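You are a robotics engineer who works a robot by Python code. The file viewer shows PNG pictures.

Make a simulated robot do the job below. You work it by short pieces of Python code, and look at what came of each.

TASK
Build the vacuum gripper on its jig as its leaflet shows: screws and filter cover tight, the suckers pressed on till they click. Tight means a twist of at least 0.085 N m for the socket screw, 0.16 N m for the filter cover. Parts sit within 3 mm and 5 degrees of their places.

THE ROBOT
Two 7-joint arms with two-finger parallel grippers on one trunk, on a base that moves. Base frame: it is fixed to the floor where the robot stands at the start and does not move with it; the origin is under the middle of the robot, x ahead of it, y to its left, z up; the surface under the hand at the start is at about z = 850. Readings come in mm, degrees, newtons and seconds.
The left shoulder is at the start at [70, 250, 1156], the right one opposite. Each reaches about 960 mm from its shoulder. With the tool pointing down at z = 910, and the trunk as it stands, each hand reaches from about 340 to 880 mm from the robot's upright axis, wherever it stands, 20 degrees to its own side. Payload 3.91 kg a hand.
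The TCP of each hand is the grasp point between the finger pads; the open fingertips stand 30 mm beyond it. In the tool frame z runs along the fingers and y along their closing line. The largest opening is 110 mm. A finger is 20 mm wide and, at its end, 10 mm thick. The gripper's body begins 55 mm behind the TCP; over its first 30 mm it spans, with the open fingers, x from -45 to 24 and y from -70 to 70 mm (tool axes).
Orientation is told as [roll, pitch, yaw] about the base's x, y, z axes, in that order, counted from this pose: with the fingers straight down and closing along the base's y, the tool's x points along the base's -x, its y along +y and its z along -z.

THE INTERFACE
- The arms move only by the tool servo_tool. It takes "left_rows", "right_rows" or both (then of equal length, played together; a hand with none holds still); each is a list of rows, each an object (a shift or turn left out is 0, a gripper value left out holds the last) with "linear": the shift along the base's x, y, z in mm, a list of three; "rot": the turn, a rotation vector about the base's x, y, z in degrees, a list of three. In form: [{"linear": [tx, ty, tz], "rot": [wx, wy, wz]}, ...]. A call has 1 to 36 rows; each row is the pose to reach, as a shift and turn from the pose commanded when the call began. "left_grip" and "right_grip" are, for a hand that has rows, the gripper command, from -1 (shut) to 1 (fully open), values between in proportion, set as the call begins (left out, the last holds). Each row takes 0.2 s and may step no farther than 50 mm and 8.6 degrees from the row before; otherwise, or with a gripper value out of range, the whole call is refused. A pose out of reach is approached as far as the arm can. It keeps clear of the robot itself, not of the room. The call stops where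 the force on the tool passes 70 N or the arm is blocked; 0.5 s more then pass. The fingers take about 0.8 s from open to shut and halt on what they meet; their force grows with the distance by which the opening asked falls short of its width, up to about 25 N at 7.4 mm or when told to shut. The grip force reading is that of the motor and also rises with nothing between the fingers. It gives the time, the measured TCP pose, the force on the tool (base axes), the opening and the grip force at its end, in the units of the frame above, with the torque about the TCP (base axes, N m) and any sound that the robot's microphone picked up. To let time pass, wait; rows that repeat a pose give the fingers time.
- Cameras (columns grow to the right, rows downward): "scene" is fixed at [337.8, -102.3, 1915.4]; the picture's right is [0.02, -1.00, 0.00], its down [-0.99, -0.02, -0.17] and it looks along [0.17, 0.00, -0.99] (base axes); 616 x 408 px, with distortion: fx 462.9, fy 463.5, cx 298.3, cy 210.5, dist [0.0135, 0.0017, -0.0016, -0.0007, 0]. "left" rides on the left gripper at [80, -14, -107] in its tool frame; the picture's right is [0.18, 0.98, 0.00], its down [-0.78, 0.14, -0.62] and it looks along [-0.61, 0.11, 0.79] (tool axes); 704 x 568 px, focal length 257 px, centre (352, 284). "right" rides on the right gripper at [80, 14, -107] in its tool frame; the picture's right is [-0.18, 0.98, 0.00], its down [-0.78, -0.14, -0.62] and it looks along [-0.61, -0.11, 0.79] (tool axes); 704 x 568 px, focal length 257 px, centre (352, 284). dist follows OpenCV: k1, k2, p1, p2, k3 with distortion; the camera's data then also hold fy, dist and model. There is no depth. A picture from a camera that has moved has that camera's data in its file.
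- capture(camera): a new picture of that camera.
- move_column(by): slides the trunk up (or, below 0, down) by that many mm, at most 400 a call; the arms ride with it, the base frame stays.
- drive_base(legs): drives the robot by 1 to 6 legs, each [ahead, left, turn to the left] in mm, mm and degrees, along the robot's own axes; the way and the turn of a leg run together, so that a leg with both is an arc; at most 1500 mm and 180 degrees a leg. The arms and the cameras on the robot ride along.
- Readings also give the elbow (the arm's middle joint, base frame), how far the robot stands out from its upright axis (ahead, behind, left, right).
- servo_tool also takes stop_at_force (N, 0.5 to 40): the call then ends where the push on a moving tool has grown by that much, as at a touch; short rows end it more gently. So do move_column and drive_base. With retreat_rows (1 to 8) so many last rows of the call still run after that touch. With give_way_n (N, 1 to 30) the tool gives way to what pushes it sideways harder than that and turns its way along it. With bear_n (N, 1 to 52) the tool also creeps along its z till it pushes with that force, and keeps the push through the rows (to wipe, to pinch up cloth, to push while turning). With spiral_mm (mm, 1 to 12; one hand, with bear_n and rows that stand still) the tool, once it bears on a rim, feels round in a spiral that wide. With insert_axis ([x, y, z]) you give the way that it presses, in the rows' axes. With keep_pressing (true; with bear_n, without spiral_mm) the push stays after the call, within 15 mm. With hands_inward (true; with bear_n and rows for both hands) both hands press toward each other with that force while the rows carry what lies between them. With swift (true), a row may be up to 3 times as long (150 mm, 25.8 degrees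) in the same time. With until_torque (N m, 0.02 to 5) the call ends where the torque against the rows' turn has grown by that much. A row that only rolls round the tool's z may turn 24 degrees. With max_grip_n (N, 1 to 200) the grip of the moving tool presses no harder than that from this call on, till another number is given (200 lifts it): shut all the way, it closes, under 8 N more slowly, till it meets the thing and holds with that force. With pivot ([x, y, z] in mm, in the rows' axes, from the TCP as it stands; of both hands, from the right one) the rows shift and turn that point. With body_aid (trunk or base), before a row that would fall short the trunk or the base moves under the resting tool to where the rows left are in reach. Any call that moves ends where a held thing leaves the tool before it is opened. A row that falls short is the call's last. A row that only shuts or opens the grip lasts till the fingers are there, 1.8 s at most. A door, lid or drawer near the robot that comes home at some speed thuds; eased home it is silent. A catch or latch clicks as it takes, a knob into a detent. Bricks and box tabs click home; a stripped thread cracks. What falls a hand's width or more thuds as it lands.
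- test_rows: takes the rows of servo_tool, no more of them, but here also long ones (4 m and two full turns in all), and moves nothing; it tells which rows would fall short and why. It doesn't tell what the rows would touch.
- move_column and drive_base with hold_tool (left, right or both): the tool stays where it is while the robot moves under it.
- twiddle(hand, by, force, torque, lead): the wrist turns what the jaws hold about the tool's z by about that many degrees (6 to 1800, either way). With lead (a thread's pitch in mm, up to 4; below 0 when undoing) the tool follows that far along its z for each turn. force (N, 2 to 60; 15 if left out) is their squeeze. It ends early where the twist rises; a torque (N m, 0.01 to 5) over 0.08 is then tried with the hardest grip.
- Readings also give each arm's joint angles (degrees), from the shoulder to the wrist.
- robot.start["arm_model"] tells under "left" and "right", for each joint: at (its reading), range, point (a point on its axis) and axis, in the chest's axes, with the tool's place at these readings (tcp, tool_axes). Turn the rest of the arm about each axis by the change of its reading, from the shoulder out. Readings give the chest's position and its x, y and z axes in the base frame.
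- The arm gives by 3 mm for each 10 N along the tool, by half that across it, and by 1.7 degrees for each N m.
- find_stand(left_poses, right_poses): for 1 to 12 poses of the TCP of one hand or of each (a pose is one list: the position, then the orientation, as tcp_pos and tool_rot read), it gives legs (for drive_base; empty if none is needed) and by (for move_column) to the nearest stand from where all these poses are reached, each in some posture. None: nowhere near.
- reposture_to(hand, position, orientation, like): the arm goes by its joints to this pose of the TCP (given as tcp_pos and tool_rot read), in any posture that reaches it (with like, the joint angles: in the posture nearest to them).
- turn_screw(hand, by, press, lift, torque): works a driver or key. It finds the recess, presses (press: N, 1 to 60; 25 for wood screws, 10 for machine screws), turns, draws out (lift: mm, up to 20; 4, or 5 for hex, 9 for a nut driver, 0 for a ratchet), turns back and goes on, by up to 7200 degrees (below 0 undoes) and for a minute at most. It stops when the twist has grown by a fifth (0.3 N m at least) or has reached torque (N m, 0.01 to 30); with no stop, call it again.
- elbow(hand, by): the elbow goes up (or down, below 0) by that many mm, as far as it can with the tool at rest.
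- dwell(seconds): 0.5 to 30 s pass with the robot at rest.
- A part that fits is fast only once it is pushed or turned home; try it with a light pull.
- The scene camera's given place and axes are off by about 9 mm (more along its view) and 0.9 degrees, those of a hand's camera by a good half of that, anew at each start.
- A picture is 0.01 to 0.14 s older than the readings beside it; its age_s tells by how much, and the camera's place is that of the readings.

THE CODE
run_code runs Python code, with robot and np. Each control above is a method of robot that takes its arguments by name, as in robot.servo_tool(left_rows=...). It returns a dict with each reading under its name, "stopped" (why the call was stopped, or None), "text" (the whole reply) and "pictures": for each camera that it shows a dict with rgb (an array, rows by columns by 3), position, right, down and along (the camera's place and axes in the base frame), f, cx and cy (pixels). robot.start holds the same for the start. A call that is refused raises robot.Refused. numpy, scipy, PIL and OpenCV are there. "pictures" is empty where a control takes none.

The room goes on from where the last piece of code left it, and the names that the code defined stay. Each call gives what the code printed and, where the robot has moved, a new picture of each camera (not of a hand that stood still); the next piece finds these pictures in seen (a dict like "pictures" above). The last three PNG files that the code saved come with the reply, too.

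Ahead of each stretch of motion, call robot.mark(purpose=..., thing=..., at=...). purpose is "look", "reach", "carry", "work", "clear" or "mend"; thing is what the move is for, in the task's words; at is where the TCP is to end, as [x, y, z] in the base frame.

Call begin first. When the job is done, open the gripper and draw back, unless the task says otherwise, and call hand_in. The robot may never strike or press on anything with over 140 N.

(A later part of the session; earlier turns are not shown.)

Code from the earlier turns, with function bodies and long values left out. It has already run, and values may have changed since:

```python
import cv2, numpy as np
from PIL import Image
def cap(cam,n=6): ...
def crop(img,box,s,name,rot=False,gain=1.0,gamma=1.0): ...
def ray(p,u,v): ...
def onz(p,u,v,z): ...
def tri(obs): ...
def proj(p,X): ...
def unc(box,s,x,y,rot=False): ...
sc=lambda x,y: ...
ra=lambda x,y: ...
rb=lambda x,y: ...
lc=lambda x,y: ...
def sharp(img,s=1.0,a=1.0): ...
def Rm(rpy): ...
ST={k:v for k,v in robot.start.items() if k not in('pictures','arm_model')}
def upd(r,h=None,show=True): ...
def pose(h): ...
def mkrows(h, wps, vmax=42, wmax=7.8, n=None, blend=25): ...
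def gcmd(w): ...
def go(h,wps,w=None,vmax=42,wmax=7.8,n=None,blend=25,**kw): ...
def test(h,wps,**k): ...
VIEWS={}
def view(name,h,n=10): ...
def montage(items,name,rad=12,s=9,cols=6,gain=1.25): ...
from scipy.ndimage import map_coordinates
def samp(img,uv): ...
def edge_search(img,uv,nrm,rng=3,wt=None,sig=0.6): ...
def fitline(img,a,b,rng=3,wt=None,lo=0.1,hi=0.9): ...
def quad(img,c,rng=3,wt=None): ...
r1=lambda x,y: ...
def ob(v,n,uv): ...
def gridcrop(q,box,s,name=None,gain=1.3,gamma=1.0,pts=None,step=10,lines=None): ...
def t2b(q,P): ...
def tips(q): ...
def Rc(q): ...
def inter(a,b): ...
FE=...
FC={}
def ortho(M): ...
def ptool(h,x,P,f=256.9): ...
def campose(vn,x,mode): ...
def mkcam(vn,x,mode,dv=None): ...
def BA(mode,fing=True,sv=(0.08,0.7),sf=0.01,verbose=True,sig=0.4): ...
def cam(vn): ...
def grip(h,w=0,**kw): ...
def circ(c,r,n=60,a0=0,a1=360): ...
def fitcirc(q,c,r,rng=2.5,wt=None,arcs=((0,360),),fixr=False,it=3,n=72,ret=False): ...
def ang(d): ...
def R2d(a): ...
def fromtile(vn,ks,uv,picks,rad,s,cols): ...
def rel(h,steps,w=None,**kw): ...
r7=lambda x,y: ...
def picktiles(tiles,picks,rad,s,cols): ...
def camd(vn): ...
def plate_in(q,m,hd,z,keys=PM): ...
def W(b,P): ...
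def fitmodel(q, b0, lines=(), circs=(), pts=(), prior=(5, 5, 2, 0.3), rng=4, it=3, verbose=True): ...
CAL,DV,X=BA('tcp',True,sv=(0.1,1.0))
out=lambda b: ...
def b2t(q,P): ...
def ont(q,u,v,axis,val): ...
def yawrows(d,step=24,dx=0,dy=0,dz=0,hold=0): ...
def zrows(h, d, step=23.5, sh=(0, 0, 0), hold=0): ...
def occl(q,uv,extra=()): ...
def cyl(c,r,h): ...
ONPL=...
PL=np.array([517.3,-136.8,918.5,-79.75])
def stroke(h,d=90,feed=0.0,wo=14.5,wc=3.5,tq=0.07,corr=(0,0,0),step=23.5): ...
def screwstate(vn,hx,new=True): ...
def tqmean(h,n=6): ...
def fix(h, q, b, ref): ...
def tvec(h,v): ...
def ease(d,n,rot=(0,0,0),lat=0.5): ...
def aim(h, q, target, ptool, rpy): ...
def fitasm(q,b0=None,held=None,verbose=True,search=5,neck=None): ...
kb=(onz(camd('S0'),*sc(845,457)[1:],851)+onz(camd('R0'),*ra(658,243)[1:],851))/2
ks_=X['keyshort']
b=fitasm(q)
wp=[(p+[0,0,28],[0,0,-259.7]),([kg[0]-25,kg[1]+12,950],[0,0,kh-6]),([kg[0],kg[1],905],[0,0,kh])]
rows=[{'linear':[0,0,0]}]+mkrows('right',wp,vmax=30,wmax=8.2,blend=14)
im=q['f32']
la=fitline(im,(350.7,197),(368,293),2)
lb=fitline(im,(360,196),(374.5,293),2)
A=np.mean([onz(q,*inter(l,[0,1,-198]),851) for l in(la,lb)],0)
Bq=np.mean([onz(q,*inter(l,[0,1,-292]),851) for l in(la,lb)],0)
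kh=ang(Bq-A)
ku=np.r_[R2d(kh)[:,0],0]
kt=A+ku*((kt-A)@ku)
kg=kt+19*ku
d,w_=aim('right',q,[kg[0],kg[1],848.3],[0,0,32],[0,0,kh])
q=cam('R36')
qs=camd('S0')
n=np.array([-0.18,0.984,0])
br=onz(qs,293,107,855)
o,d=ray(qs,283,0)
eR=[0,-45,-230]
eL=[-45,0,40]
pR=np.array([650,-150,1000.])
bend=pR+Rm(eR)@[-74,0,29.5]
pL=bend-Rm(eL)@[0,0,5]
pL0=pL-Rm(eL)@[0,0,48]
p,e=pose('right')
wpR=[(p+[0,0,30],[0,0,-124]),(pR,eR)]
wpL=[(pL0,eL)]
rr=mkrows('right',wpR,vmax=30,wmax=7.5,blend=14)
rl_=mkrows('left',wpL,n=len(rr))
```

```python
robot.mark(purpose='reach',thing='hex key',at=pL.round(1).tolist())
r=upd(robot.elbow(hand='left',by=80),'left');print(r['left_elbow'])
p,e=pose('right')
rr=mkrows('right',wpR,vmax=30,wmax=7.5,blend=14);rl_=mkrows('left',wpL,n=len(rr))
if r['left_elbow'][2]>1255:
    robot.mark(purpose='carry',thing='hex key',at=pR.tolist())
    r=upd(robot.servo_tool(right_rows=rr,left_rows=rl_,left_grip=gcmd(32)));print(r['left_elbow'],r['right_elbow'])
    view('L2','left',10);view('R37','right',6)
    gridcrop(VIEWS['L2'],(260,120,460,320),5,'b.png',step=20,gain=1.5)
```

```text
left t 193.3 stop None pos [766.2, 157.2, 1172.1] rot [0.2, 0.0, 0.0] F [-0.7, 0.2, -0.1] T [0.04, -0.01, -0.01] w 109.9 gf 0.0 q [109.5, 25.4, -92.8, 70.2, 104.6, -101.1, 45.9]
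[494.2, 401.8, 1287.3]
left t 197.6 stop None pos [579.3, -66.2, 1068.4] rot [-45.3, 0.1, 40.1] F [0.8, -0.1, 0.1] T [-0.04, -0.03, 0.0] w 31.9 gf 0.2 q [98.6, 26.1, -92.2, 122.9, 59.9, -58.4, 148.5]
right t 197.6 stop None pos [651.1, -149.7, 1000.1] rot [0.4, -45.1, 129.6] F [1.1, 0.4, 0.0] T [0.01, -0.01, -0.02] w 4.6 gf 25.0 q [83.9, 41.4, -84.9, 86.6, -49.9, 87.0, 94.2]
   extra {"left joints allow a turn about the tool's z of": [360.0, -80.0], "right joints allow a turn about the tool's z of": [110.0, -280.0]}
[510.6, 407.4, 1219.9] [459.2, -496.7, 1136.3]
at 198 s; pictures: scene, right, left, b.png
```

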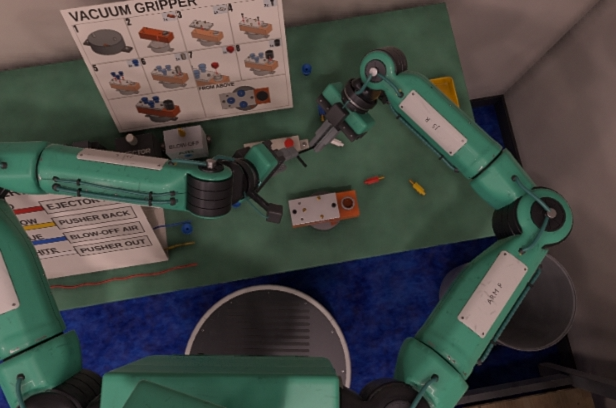

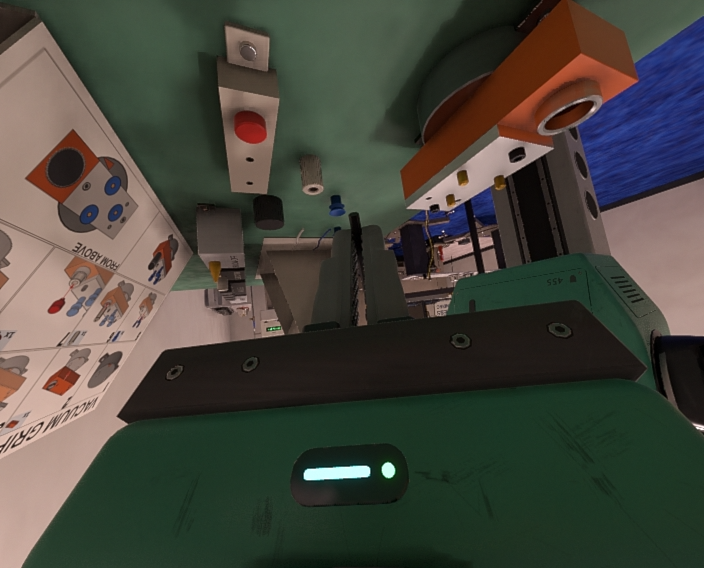

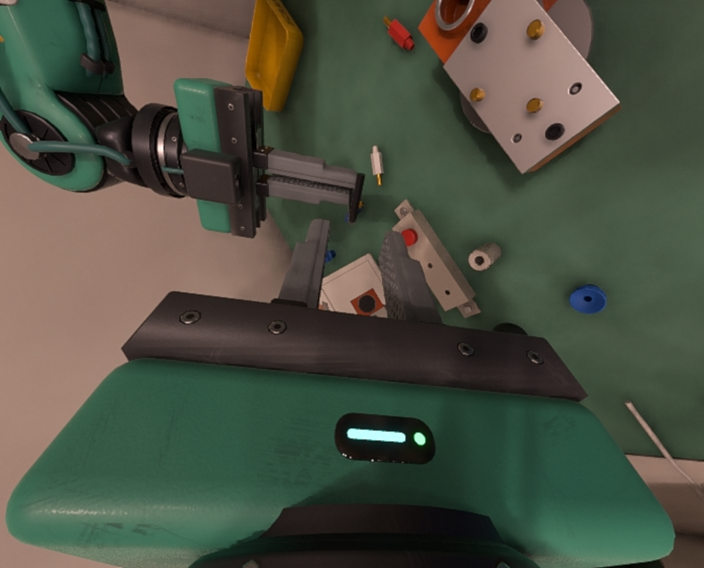

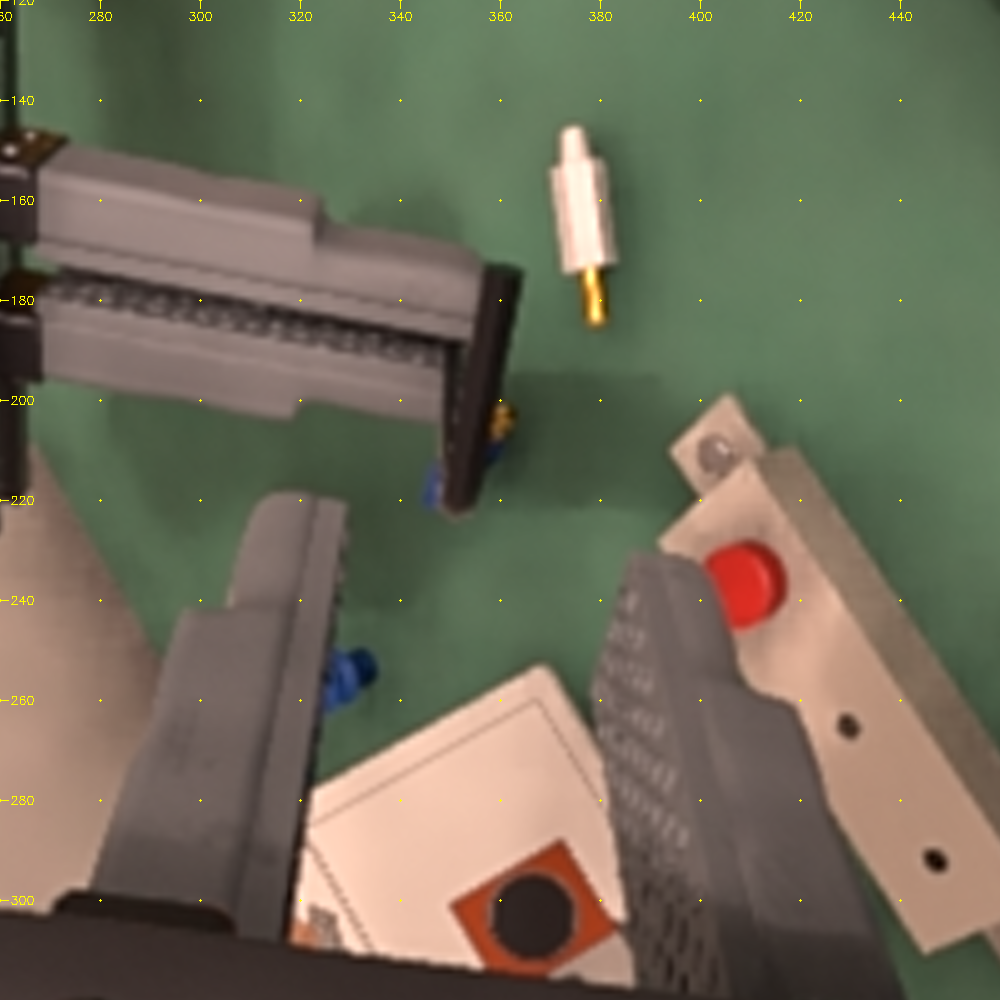

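```python
q=cam('L2');im=q['f32']
FE['L2']={-1:[(329.2,220.2),(329.5,252),(322,270),None],1:[(386,230.2),(377.7,258),(403,290),(386.5,305)]}
a,b_,c,e=FE['L2'][1];lt=fitline(im,a,b_,1.6,lo=.15,hi=.85);lf=fitline(im,b_,e,1.6,lo=.08,hi=1);print(inter(lt,lf))
FC[('L2',1)]=dict(n=np.array([386.0,230.2]),f=inter(lt,lf))
print('pred',proj(q,t2b(q,[[9.65,-q['w']/2,30],[9.65,q['w']/2,30],[-9.65,q['w']/2,30]])))
ks=['rk1','rk2','rk3','rk4','rt1','rt2','whitetip','filter','red'];uv=proj(q,[X[k] for k in ks]+list(W(PL,[(-52.5,28,0),(-52.5,-28,0),(-29.55,18.05,0),(-29.55,-18.05,0)])));ks+=['Q1','Q2','Qpd1','Qpd2']
tiles=[('L2',k,*p) for k,p in zip(ks,uv)];montage(tiles,'a.png',10,10,5,1.3)
qr=cam('R37');KR=np.array([[18,0,29.5],[-10,0,29.5],[-74,0,29.5],[-74,32,29.5]]);K=t2b(qr,KR);print(b2t(q,K))
gridcrop(q,(320,160,400,240),12,'b.png',gain=1.8,gamma=.7,lines=[proj(q,K)],pts=proj(q,t2b(qr,[[-9.65,2.3,30],[-9.65,-2.3,30],[-9.65,12.3,30],[-9.65,-12.3,30]])))
```

```text
[377.85 258.27]
pred [[330.3  220.37]
 [385.2  229.49]
 [377.31 257.43]]
[[ -1.18   0.71 144.11]
 [ -1.32   0.52 116.11]
 [ -1.63   0.07  52.11]
 [ 30.37   0.08  51.95]]
at 198 s; pictures: a.png, b.png
```

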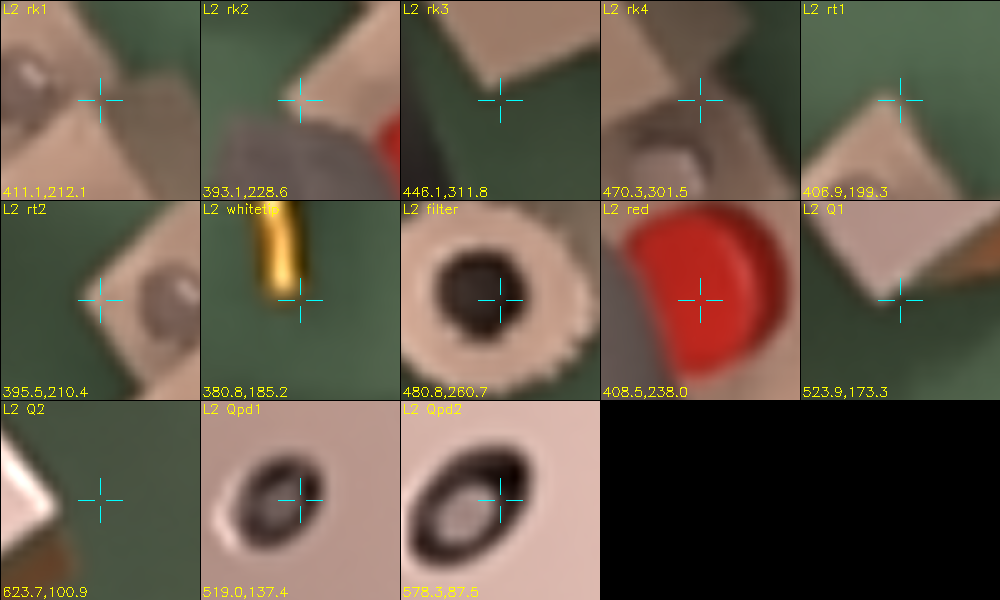

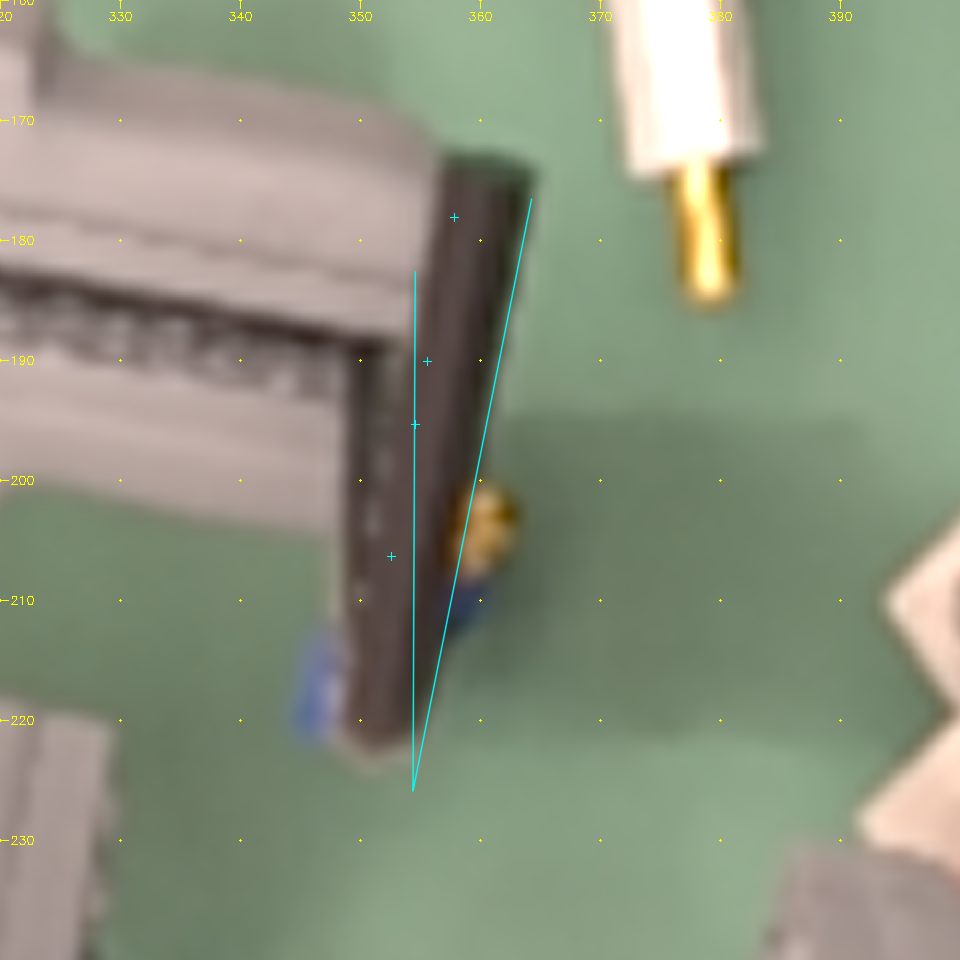

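```python
picktiles(tiles,[(86,101),(279,96),(490,91),(679,88),(886,87),(76,297),(284,299),(482,293),(880,303),(60,511),(280,503),(470,505)],10,10,5)
FC[('L2',-1)]=dict(n=np.array([329.2,220.2]),f=proj(q,t2b(q,[-9.65,-q['w']/2,30]))[0]+[-0.9,0.1])
CR=CAL['right'].copy()
CAL,DV,X=BA('tcp',True,sv=(0.1,1.0),verbose=False);CAL['right']=CR;print(DV['L2'])
q=cam('L2');print('long',ont(q,351.7,189,2,116),ont(q,351.4,218,2,58),'short end',ont(q,360.6,174,2,52))
ky=(ont(q,351.4,218,2,58)[1]+ont(q,360.6,174,2,52)[1])/2
d=tvec('left',[-0.5,ky,47.5]);r=rel('left',ease(d,5))
q=view('L3','left',8);q=cam('L3');qr=view('R38','right',2);qr=cam('R38');K=t2b(qr,KR);print(b2t(q,K))
gridcrop(q,(300,170,420,310),7,'b.png',gain=1.8,gamma=.7,lines=[proj(q,t2b(q,[[0,0,97],[0,0,5],[32,0,5]]))])
```

```text
mode tcp fing True cost 142.4 dof 282
   right [-0.22 -0.22  0.01 -8.23 -4.71  7.08  0.  ] +- [0.14 0.1  0.08 0.36 0.32 0.34 0.01]
   left [-0.4  -0.21  0.08 -7.13 -0.75  1.64 -0.  ] +- [0.13 0.12 0.1  0.4  0.37 0.4  0.01]
   scene [ 0.14 -0.03  0.42  1.09 -5.29  1.77 -0.  ] +- [0.22 0.27 0.09 3.98 5.16 2.43 0.01]
[ 0.07  0.08  0.05 -0.75  0.53 -0.58]
long [  1.39  -2.31 116.  ] [ 1.   -2.36 58.  ] short end [31.43 -2.29 52.  ]
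left t 199.9 stop None pos [601.9, -91.9, 1039.1] rot [-45.3, 0.1, 40.1] F [0.0, -0.7, 0.0] T [0.02, -0.01, 0.01] w 31.9 gf 0.1 q [95.3, 22.0, -94.1, 117.4, 56.0, -56.5, 148.1]
   extra {"left joints allow a turn about the tool's z of": [360.0, -80.0]}
[[-0.37  3.9  99.23]
 [-0.47  3.71 71.23]
 [-0.71  3.26  7.23]
 [31.29  3.29  7.12]]
at 200 s; pictures: scene, left, b.png
```

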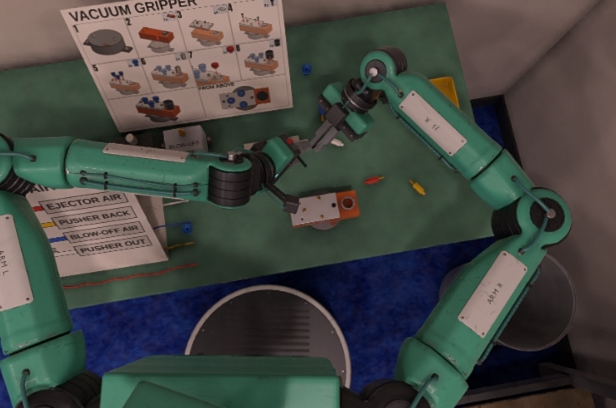

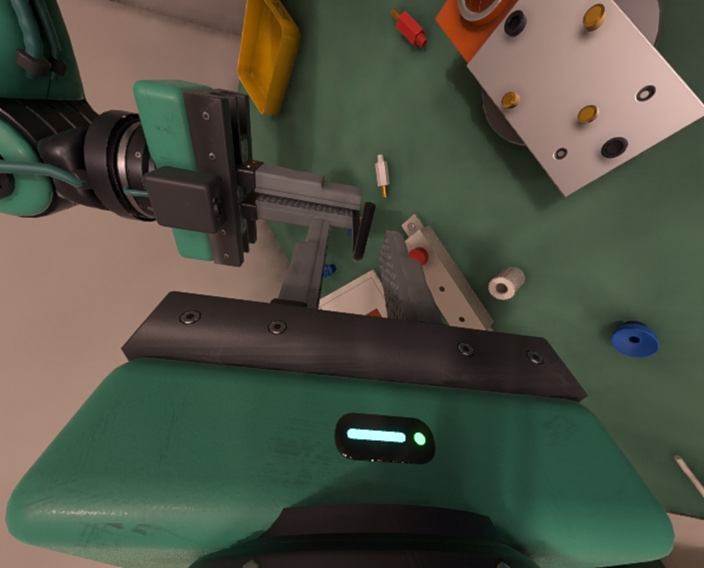

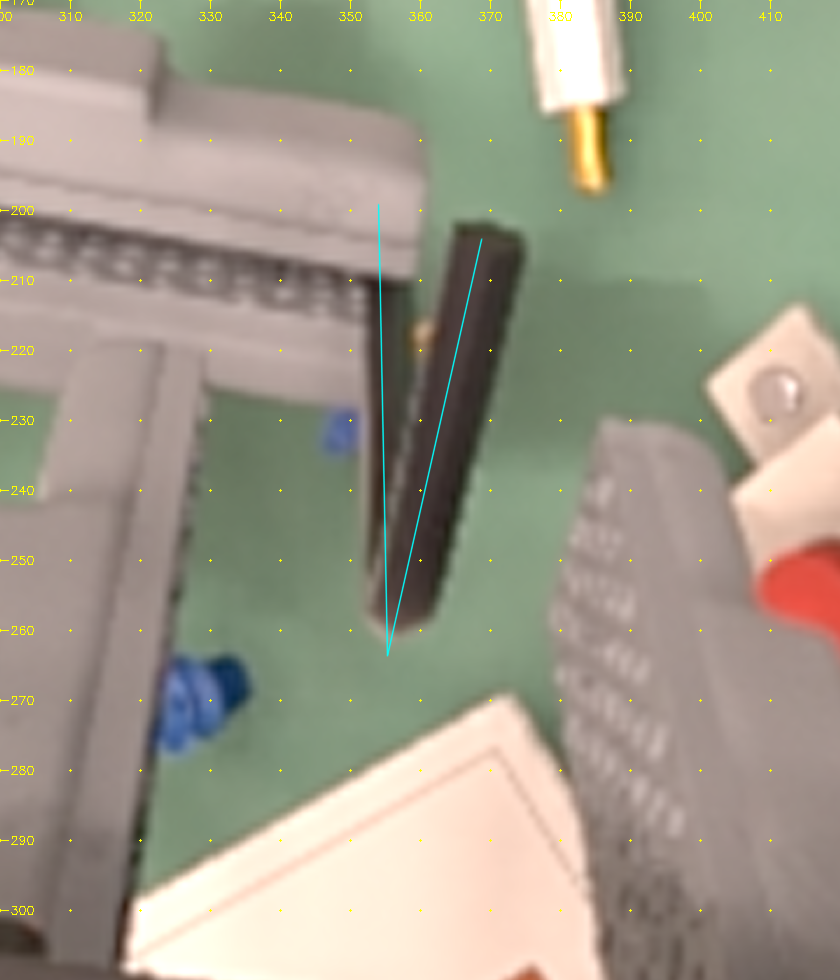

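```python
HL=pose('left');HR=pose('right')
r=grip('left',0)
print(ST['right_ft_force'],ST['right_grip_width'])
if 2.5<ST['left_grip_width']<7:
    robot.mark(purpose='clear',thing='hex key',at=[720,-235,1050])
    r=grip('right',22)
q=view('L4','left',8);q=cam('L4')
gridcrop(q,(300,170,420,310),7,'b.png',gain=1.8,gamma=.7,lines=[proj(q,t2b(q,[[0,0,97],[0,0,5],[32,0,5]]))])
```

```text
left t 200.4 stop None pos [601.9, -91.7, 1039.1] rot [-45.0, 0.2, 40.1] F [-0.5, 0.3, -0.1] T [0.02, 0.04, 0.0] w 4.5 gf 24.7 q [95.4, 22.0, -94.1, 117.4, 56.3, -56.6, 148.0]
   extra {'left_mean force': [0.03, 0.24, -0.3], 'right_mean force': [0.07, -0.07, 0.27], "left joints allow a turn about the tool's z of": [360.0, -80.0]}
[0.3, -0.7, 0.0] 4.6
right t 201.1 stop None pos [651.2, -150.1, 1000.5] rot [0.2, -45.2, 129.8] F [1.0, 0.4, 0.2] T [0.01, -0.03, 0.02] w 21.5 gf 0.0 q [83.0, 41.5, -83.7, 86.8, -50.6, 87.3, 94.5]
   extra {'left_mean force': [-0.21, 0.02, -0.12], 'right_mean force': [0.24, -0.17, 0.08], "right joints allow a turn about the tool's z of": [110.0, -280.0]}
at 201 s; pictures: scene, right, left, b.png
```

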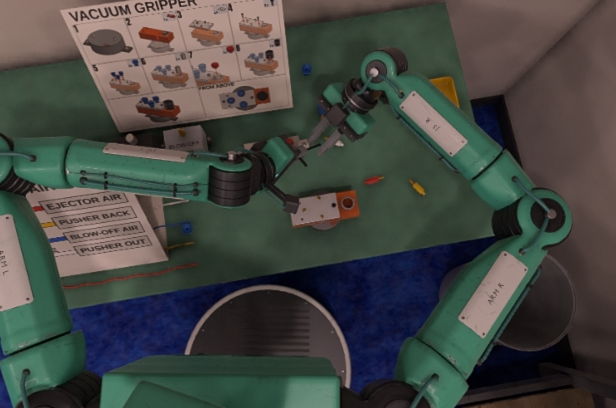

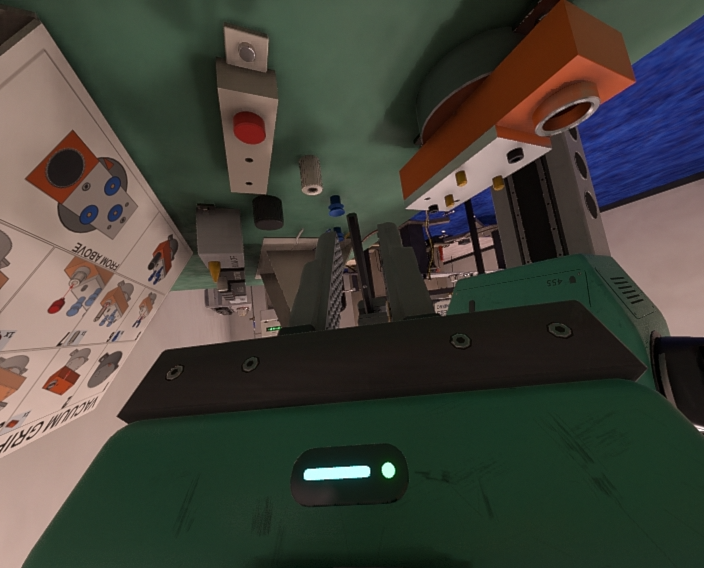

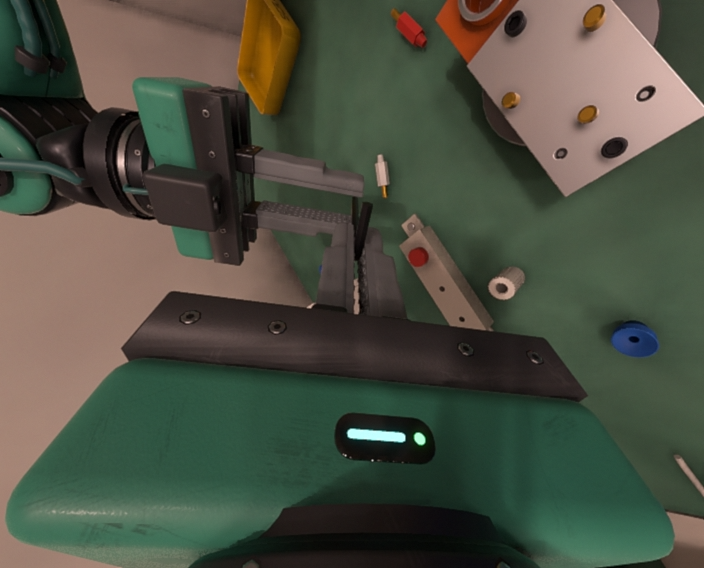

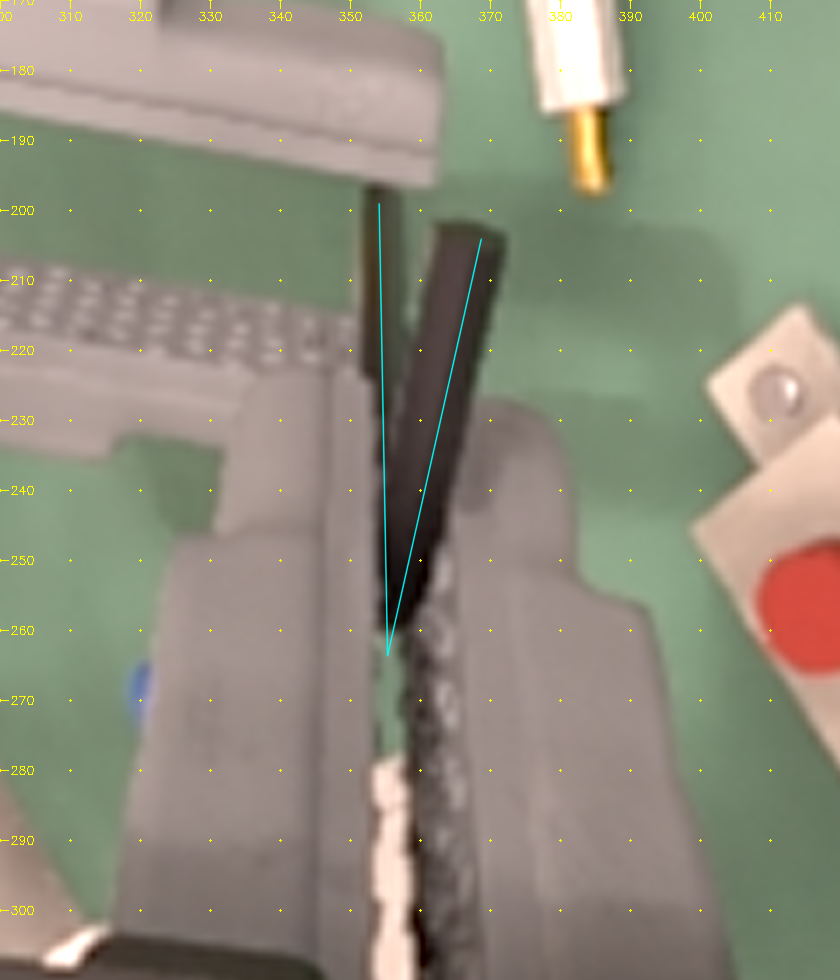

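```python
h1=W(PL,[-43.5,0,6])[0];h2=W(PL,[43.5,0,6])[0]
robot.mark(purpose='carry',thing='hex key',at=[h1[0],h1[1],1032])
pR_,eR_=pose('right');park=pR_-Rm(eR_)@[0,0,45]
rl_=[{'linear':[0,0,0]}]*2+mkrows('left',[([522,-94,1050],[-5,0,31]),([h1[0],h1[1],1034],[0,0,30])],vmax=25,wmax=7,blend=10)
rr=mkrows('right',[(park,None),([720,-235,1050],None)],vmax=25,n=len(rl_),blend=14)
r=upd(robot.servo_tool(right_rows=rr,left_rows=rl_));print(r['left_elbow'],r['right_elbow'])
q=view('L5','left',12);q=cam('L5');view('R39','right',6)
b=fitasm(q,held=(4,0,100));print(b2t(q,W(b,[-43.5,0,6])))
gridcrop(q,(330,170,380,225),18,'b.png',gain=1.8,gamma=.6,lines=[proj(q,circ(W(b,[-43.5,0,6])[0],4.8))])
qr=cam('R39');tip=t2b(q,[0,0,99]);uv=proj(qr,tip)[0].astype(int)
gridcrop(qr,(uv[0]-50,uv[1]-50,uv[0]+50,uv[1]+50),9,'a.png',pts=proj(qr,np.vstack([tip,h1])),gain=1.5,gamma=.7)
```

```text
left t 203.7 stop None pos [508.9, -94.8, 1034.1] rot [0.1, 0.1, 29.9] F [-0.4, -0.2, -0.8] T [-0.01, 0.0, -0.01] w 4.4 gf 25.2 q [104.8, 6.2, -95.1, 105.3, 103.3, -83.0, 127.5]
right t 203.7 stop None pos [719.5, -235.2, 1050.4] rot [0.2, -45.2, 129.8] F [0.6, 0.3, -0.6] T [-0.01, -0.01, -0.01] w 21.5 gf 0.0 q [87.6, 39.7, -82.1, 67.7, -49.2, 102.2, 85.0]
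   extra {"left joints allow a turn about the tool's z of": [300.0, -80.0], "right joints allow a turn about the tool's z of": [110.0, -260.0]}
[532.4, 273.6, 1265.6] [466.8, -490.4, 1157.2]
asm [ 518.2  -135.51  918.09  -79.64] sd [0.06 0.05 0.16 0.05] {'b+': (0.1, 22), 'bf': (0.16, 21), 'm-': (0.71, 64), 'pd1': (-0.13, 16), 'pd2': (-0.36, 16), 't+': (-0.05, 47), 't-': (-0.33, 61), 'te': (-0.14, 15), 'tf': (-0.34, 25)}
[[ -2.51   0.87 110.01]]
at 204 s; pictures: scene, right, left, b.png, a.png
```

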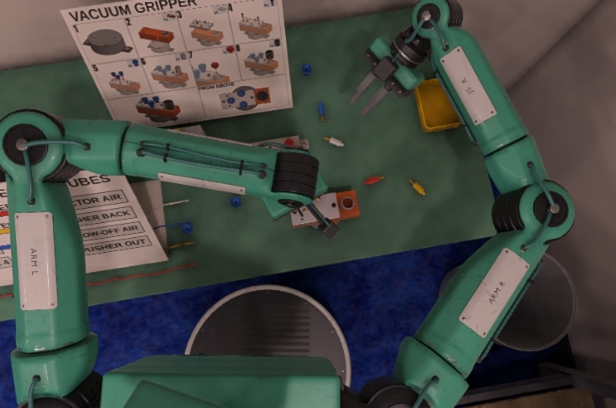

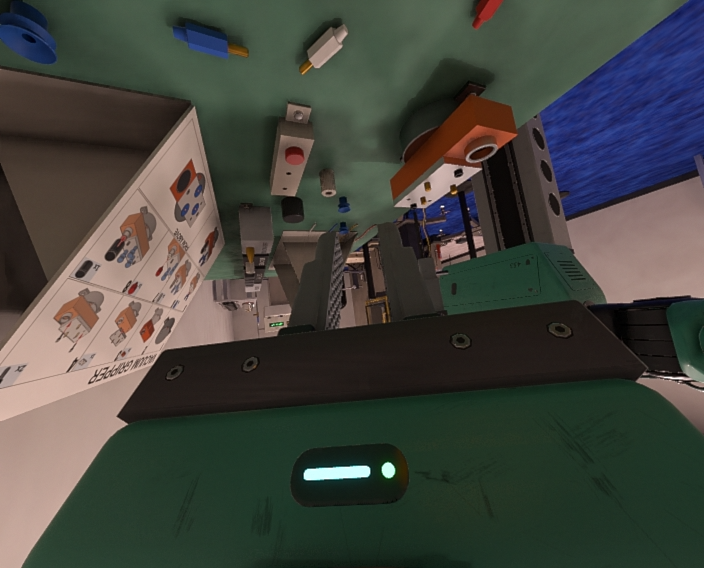

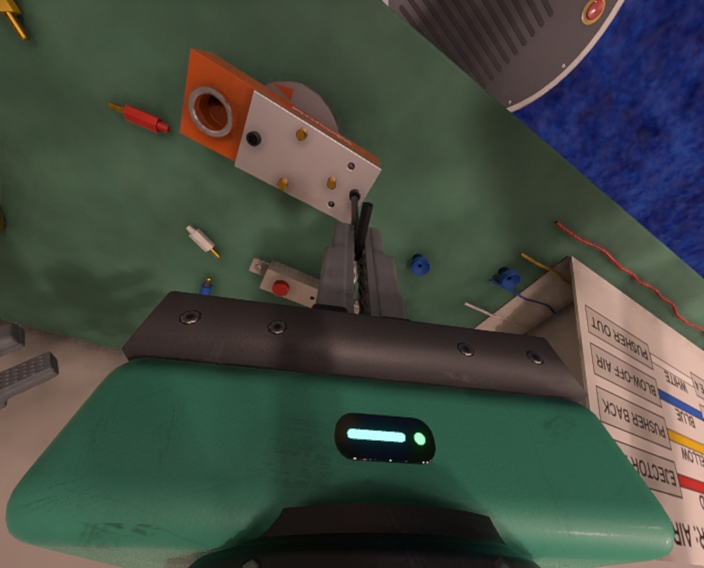

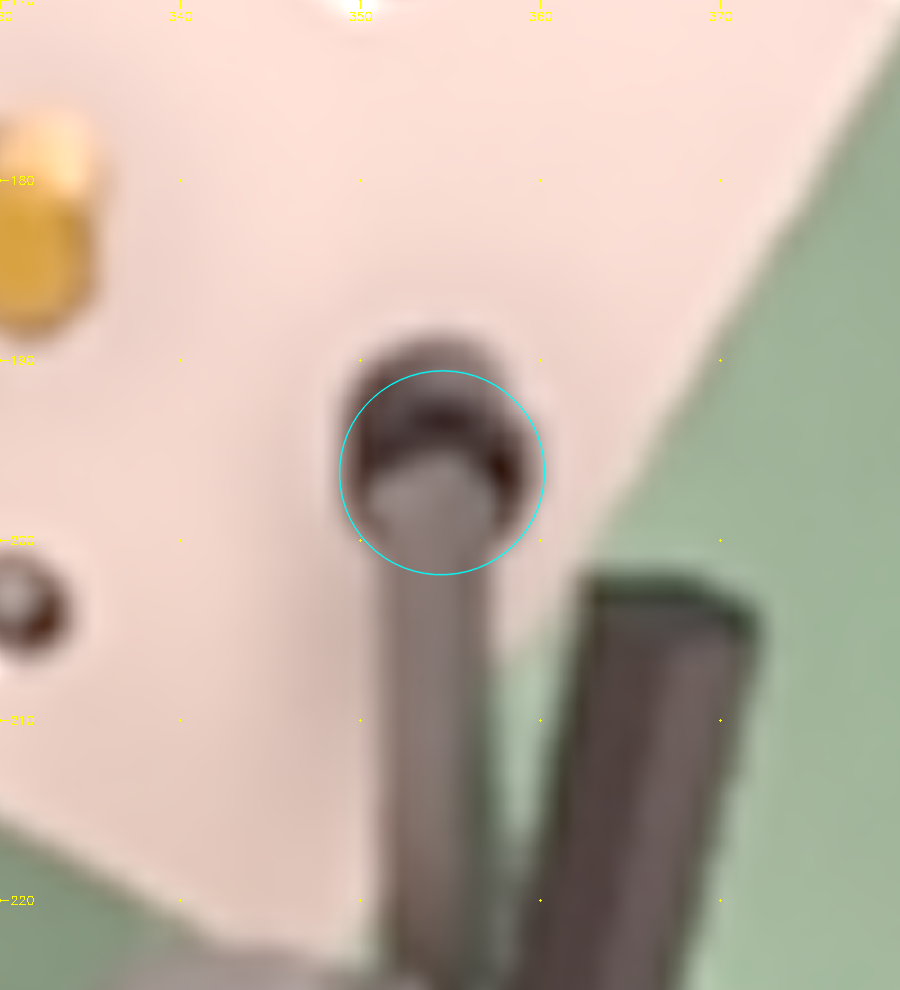

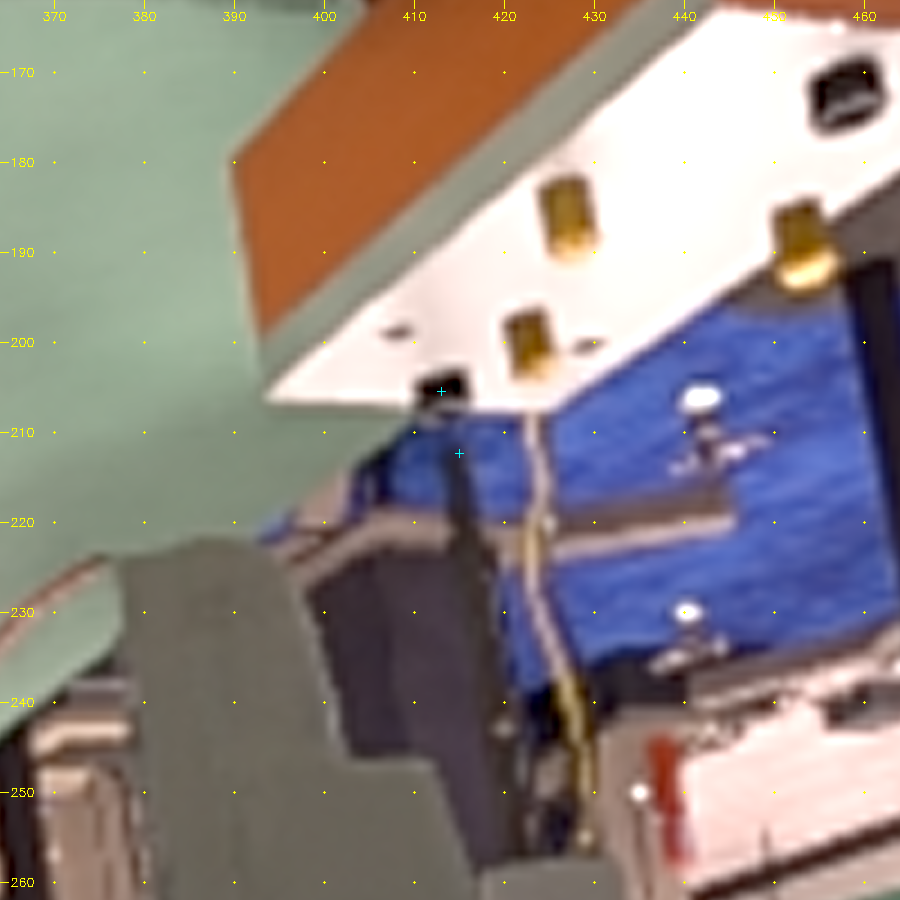

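```python
print(ont(q,354.1,195.3,2,99))
r=rel('left',ease(tvec('left',[-2.2,0.55,5.5]),2))
q=view('L6','left',8);q=cam('L6');b=fitasm(q,held=(4,0,100));s=b2t(q,W(b,[-43.5,0,6]))[0];print(s)
if np.hypot(s[0],s[1]-0.3)<1.5:
    robot.mark(purpose='work',thing='socket screw',at=[h1[0],h1[1],1020])
    r=upd(robot.turn_screw(hand='left',by=150,press=8,lift=5,torque=0.12),'left');print(r['text'])
    q=view('L7','left',8);q=cam('L7');b=fitasm(q,held=(4,0,100));s=b2t(q,W(b,[-43.5,0,6]))[0];print(s)
gridcrop(q,(320,170,400,270),10,'b.png',gain=1.8,gamma=.6,lines=[proj(q,circ(W(b,[-43.5,0,6])[0],4.8))])
```

```text
[ 2.1 -0.4 99. ]
left t 204.3 stop None pos [509.1, -92.9, 1027.4] rot [0.0, 0.1, 29.9] F [0.6, 0.5, -0.6] T [0.03, 0.0, -0.02] w 4.4 gf 24.7 q [104.3, 6.6, -95.5, 105.5, 102.6, -82.6, 127.3]
   extra {"left joints allow a turn about the tool's z of": [300.0, -80.0]}
asm [ 516.34 -136.06  917.4   -79.6 ] sd [0.05 0.05 0.15 0.05] {'b+': (0.13, 22), 'bf': (0.18, 22), 'm-': (0.73, 66), 'pd1': (-0.3, 16), 'pd2': (-0.28, 16), 't+': (-0.06, 47), 't-': (-0.31, 66), 'te': (-0.17, 16), 'tf': (-0.35, 25)}
[  0.54  -0.02 104.  ]
left t 266.9 stop the bit has found no recess pos [513.0, -88.8, 1030.2] rot [0.2, 1.6, -62.9] F [0.9, -0.8, -0.2] T [0.0, -0.04, 0.0] w 4.4 gf 25.0 q [93.0, 6.4, -84.4, 104.8, 94.9, -96.3, 35.9]
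   extra {'left_mean force': [0.06, -0.04, 3.25], 'right_mean force': [-0.02, -0.02, -0.01], 'turned': 0.0}
clock: 266.9
left_tcp_pos: [513.0, -88.8, 1030.2]
left_tool_rot: [0.2, 1.6, -62.9]
left_ft_force: [0.9, -0.8, -0.2]
left_mean force: [0.06, -0.04, 3.25]
left_ft_torque: [0.0, -0.04, 0.0]
left_grip_width: 4.4
left_grasp_force: 25.0
left_joint angles: [93.0, 6.4, -84.4, 104.8, 94.9, -96.3, 35.9]
left_elbow: [547.2, 274.1, 1185.8]
right_tcp_pos: [718.9, -236.4, 1049.9]
right_tool_rot: [0.2, -45.2, 129.8]
right_ft_force: [-0.5, 0.2, -0.4]
right_mean force: [-0.02, -0.02, -0.01]
right_ft_torque: [-0.02, -0.01, 0.0]
right_grip_width: 21.5
right_grasp_force: 0.0
right_joint angles: [87.7, 39.8, -82.1, 67.7, -49.2, 102.3, 85.0]
right_elbow: [466.0, -489.3, 1153.8]
trunk travel left (down, up): [-601.0, 339.0]
robot x, y, heading: [76.4, 0.2, -0.1]
stands out: [795.0, 290.0, 337.0, 567.0]
chest position: [80.8, -0.5, 1165.3]
chest axes: [[1.0, 0.0, -0.0044], [0.0, 1.0, 0.0013], [0.0044, -0.0013, 1.0]]
turned: 0.0
stopped: the bit has found no recess
asm [ 517.74 -136.22  919.77  -79.68] sd [0.07 0.12 0.35 0.09] {'me': (-0.15, 34), 'pd2': (-0.12, 16), 't+': (-0.14, 10), 't-': (-0.04, 56), 'te': (0.25, 27), 'tf': (0.08, 10)}
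[ -5.64  -5.19 104.3 ]
at 267 s; pictures: scene, left, b.png
```

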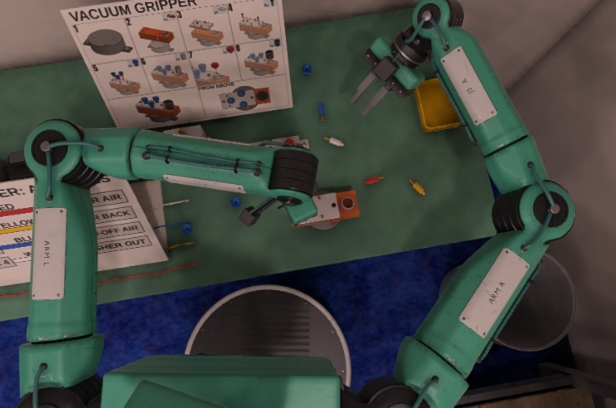

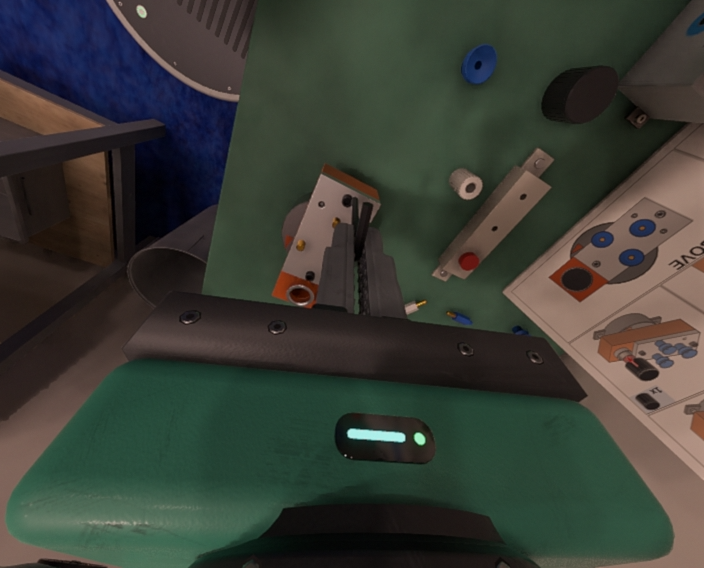

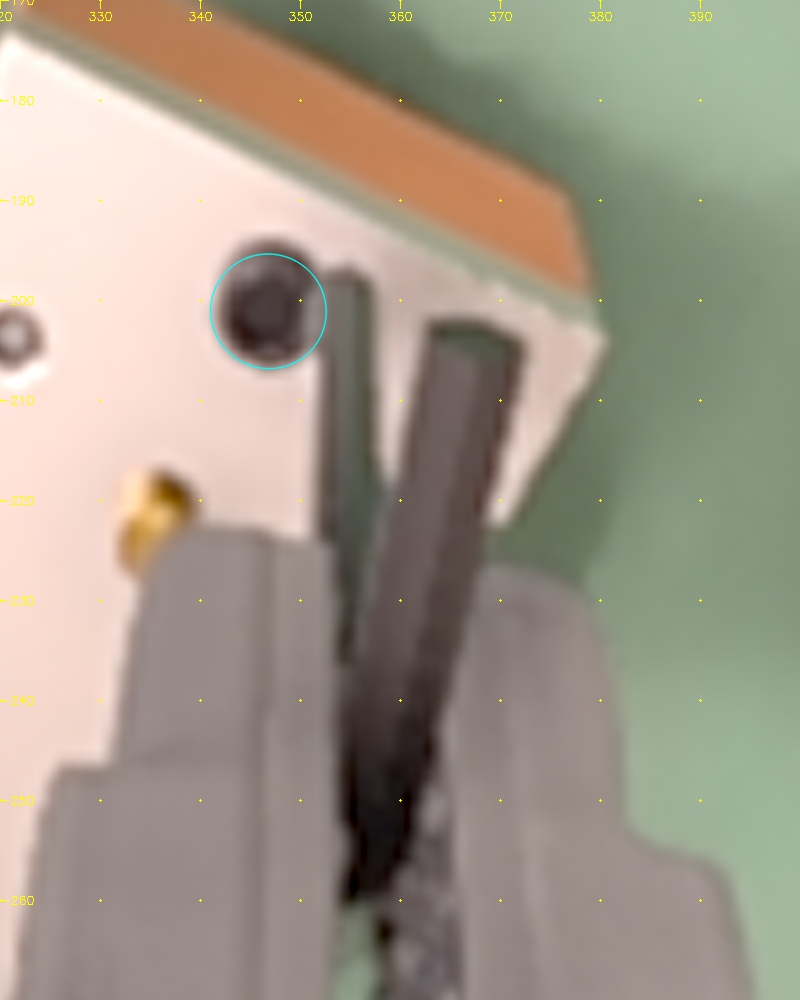

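```python
def rectify(q,c,half=7,s=24,gain=1):
    g=np.arange(-half*s,half*s)/s;Yy,Xx=np.meshgrid(-g,-g) # rows: -x, cols: -y (seen from above, x up)
    P=np.stack([c[0]+Xx,c[1]+Yy,np.full_like(Xx,c[2])],-1);uv=proj(q,P.reshape(-1,3)).reshape(*Xx.shape,2).astype(np.float32)
    return cv2.remap(q['f32'],uv[...,0],uv[...,1],cv2.INTER_CUBIC)
def hexfit(q,c):
    g=q['f32'].mean(2);best=[]
    def val(P): uv=proj(q,P);return map_coordinates(g,[uv[:,1],uv[:,0]],order=3,mode='nearest',prefilter=False)
    a=np.radians(np.arange(0,360,3));o=[]
    for rr in(2.4,2.7,3.0):
        v=val(np.stack([c[0]+rr*np.cos(a),c[1]+rr*np.sin(a),np.full(len(a),c[2])],1));z=np.mean(-v*np.exp(6j*a));o.append((round(float(np.degrees(np.angle(z))/6%60),1),round(float(abs(z)),2)))
    return o
tl=[]
for vn,hx in(('R26',-43.5),('R29',-43.5),('R31',-43.5),('L3',-43.5),('L7',-43.5),('R34',43.5),('L2',43.5),('L3',43.5),('L5',43.5),('L6',43.5)):
    q=cam(vn);b=fitasm(q,verbose=False);c=W(b,[hx,0,6])[0];aw=ang(c-q['position'])
    c,rr,e=fitcirc(q,c,4.7,2.5,wt=[1,1,1],arcs=((aw-100,aw+100),)) if vn!='R34' else (c,0,0)
    print(vn,hx,rr,'corner direction, strength',hexfit(q,c))
    t=rectify(q,c,5.5,22);m=t[80:160,80:160].mean();t=np.ascontiguousarray(np.clip((t-0.2*m)/(2.2*m)*255,0,255).astype(np.uint8));cv2.putText(t,f'{vn} {hx}',(2,14),0,.5,(255,0,0),1);tl.append(t)
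Image.fromarray(np.vstack([np.hstack(tl[:5]),np.hstack(tl[5:])])).save('a.png')
q=cam('L7');print('tip near edge',ont(q,354.6,196.7,2,98.5))
Image.fromarray(np.hstack([gridcrop(cam(v),(340,185,385,270),12,gain=1.8,gamma=.6) for v in('L5','L7')])).save('b.png')
```

```text
R26 -43.5 4.81 corner direction, strength [(37.0, 0.24), (38.2, 0.37), (39.8, 0.44)]
R29 -43.5 4.81 corner direction, strength [(2.5, 1.7), (0.6, 1.68), (58.3, 0.84)]
R31 -43.5 4.83 corner direction, strength [(50.5, 0.89), (50.7, 1.15), (53.2, 0.73)]
L3 -43.5 4.74 corner direction, strength [(57.5, 0.25), (54.7, 0.79), (54.6, 0.82)]
L7 -43.5 3.5 corner direction, strength [(6.1, 0.13), (8.8, 0.28), (9.5, 0.44)]
R34 43.5 0 corner direction, strength [(22.2, 0.05), (13.1, 0.04), (56.7, 0.16)]
L2 43.5 4.76 corner direction, strength [(27.4, 0.83), (26.3, 0.9), (25.4, 0.74)]
L3 43.5 4.76 corner direction, strength [(27.4, 0.71), (25.2, 0.76), (24.2, 0.75)]
L5 43.5 4.62 corner direction, strength [(30.9, 0.21), (32.7, 0.27), (34.3, 0.34)]
L6 43.5 4.69 corner direction, strength [(27.8, 0.66), (28.4, 0.63), (29.2, 0.46)]
tip near edge [ 1.2   0.09 98.5 ]
at 267 s; pictures: a.png, b.png
```

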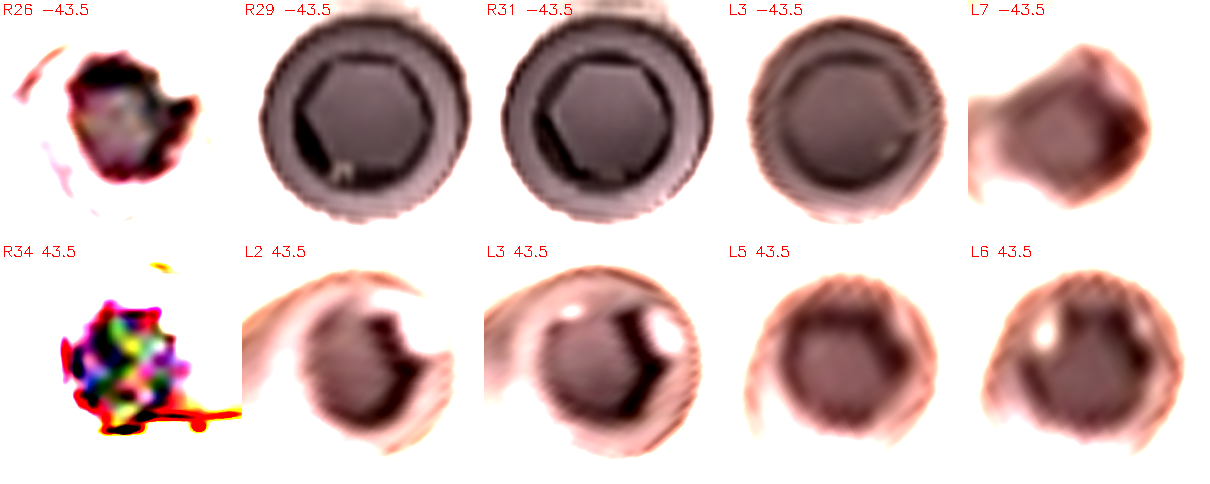

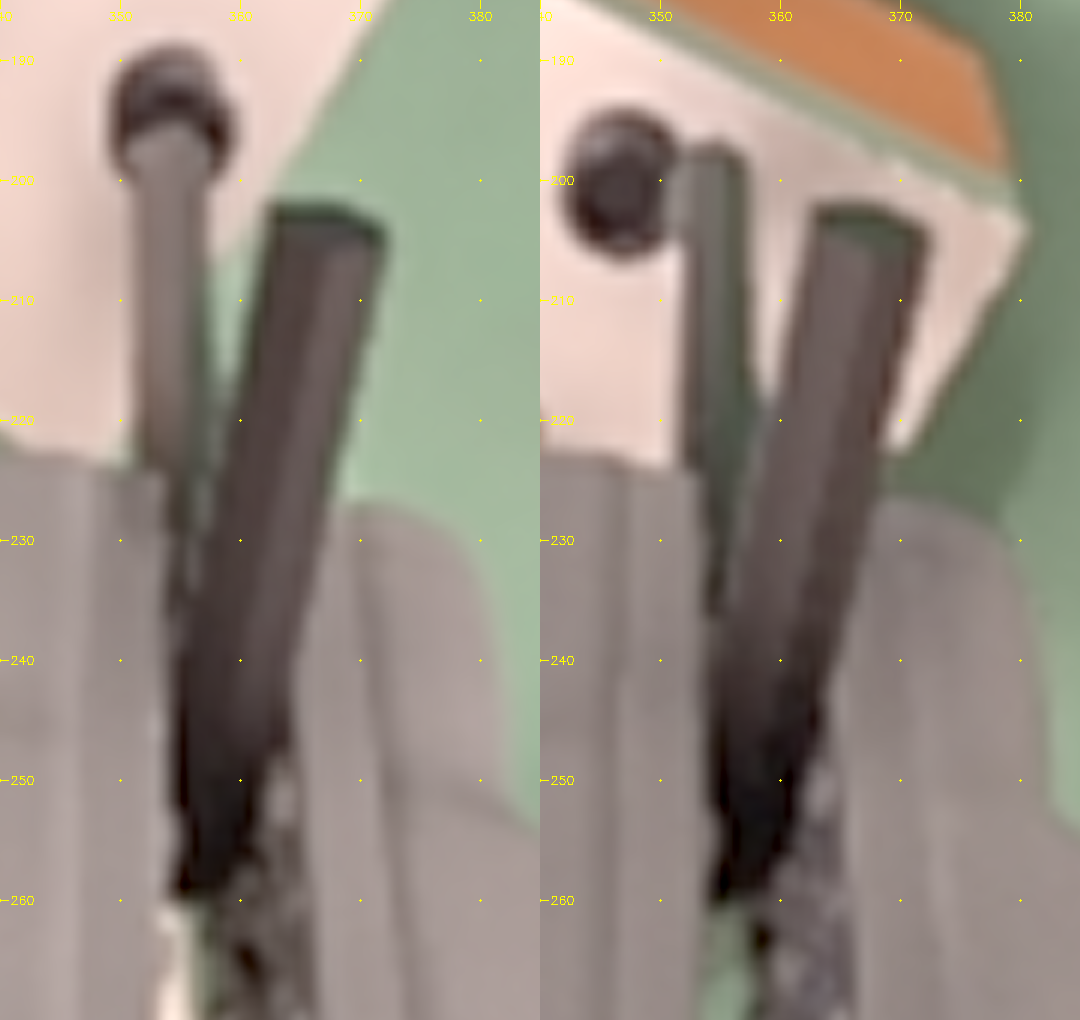

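```python
q=view('L8','left',60);q=cam('L8');b=fitasm(q,held=(4,0,100));c=W(b,[-43.5,0,6])[0];aw=ang(c-q['position']);print(aw,c)
c2,rr,e=fitcirc(q,c,4.7,1.5,wt=[1,1,1],arcs=((aw-100,aw+30),),fixr=True);print(c2,rr,e,hexfit(q,c2),hexfit(q,c))
tl=[]
for sh in(0,1.5,3):
    qq=dict(q);qq['f32']=sharp(q['f32'],0.9,sh).astype(np.float32);t=rectify(qq,c2,6,30);m=t[140:220,140:220].mean();tl.append(np.clip((t-0.4*m)/(1.8*m)*255,0,255).astype(np.uint8))
Image.fromarray(np.hstack(tl)).save('a.png')
qr=view('R40','right',20);qr=cam('R40')
Image.fromarray(np.hstack([gridcrop(cam(v),(385,160,470,250),8,gain=1.3,gamma=.7) for v in('R39','R40')])).save('b.png')
```

```text
asm [ 517.74 -136.22  919.77  -79.67] sd [0.07 0.12 0.35 0.09] {'me': (-0.16, 34), 'pd2': (-0.12, 16), 't+': (-0.14, 10), 't-': (-0.04, 56), 'te': (0.25, 28), 'tf': (0.09, 10)}
-54.935899204943084 [509.94 -93.43 925.77]
[510.29 -93.22 925.77] 4.7 0.03 [(12.1, 0.17), (14.3, 0.25), (17.3, 0.34)] [(1.3, 0.14), (1.2, 0.22), (1.2, 0.31)]
at 267 s; pictures: a.png, b.png
```

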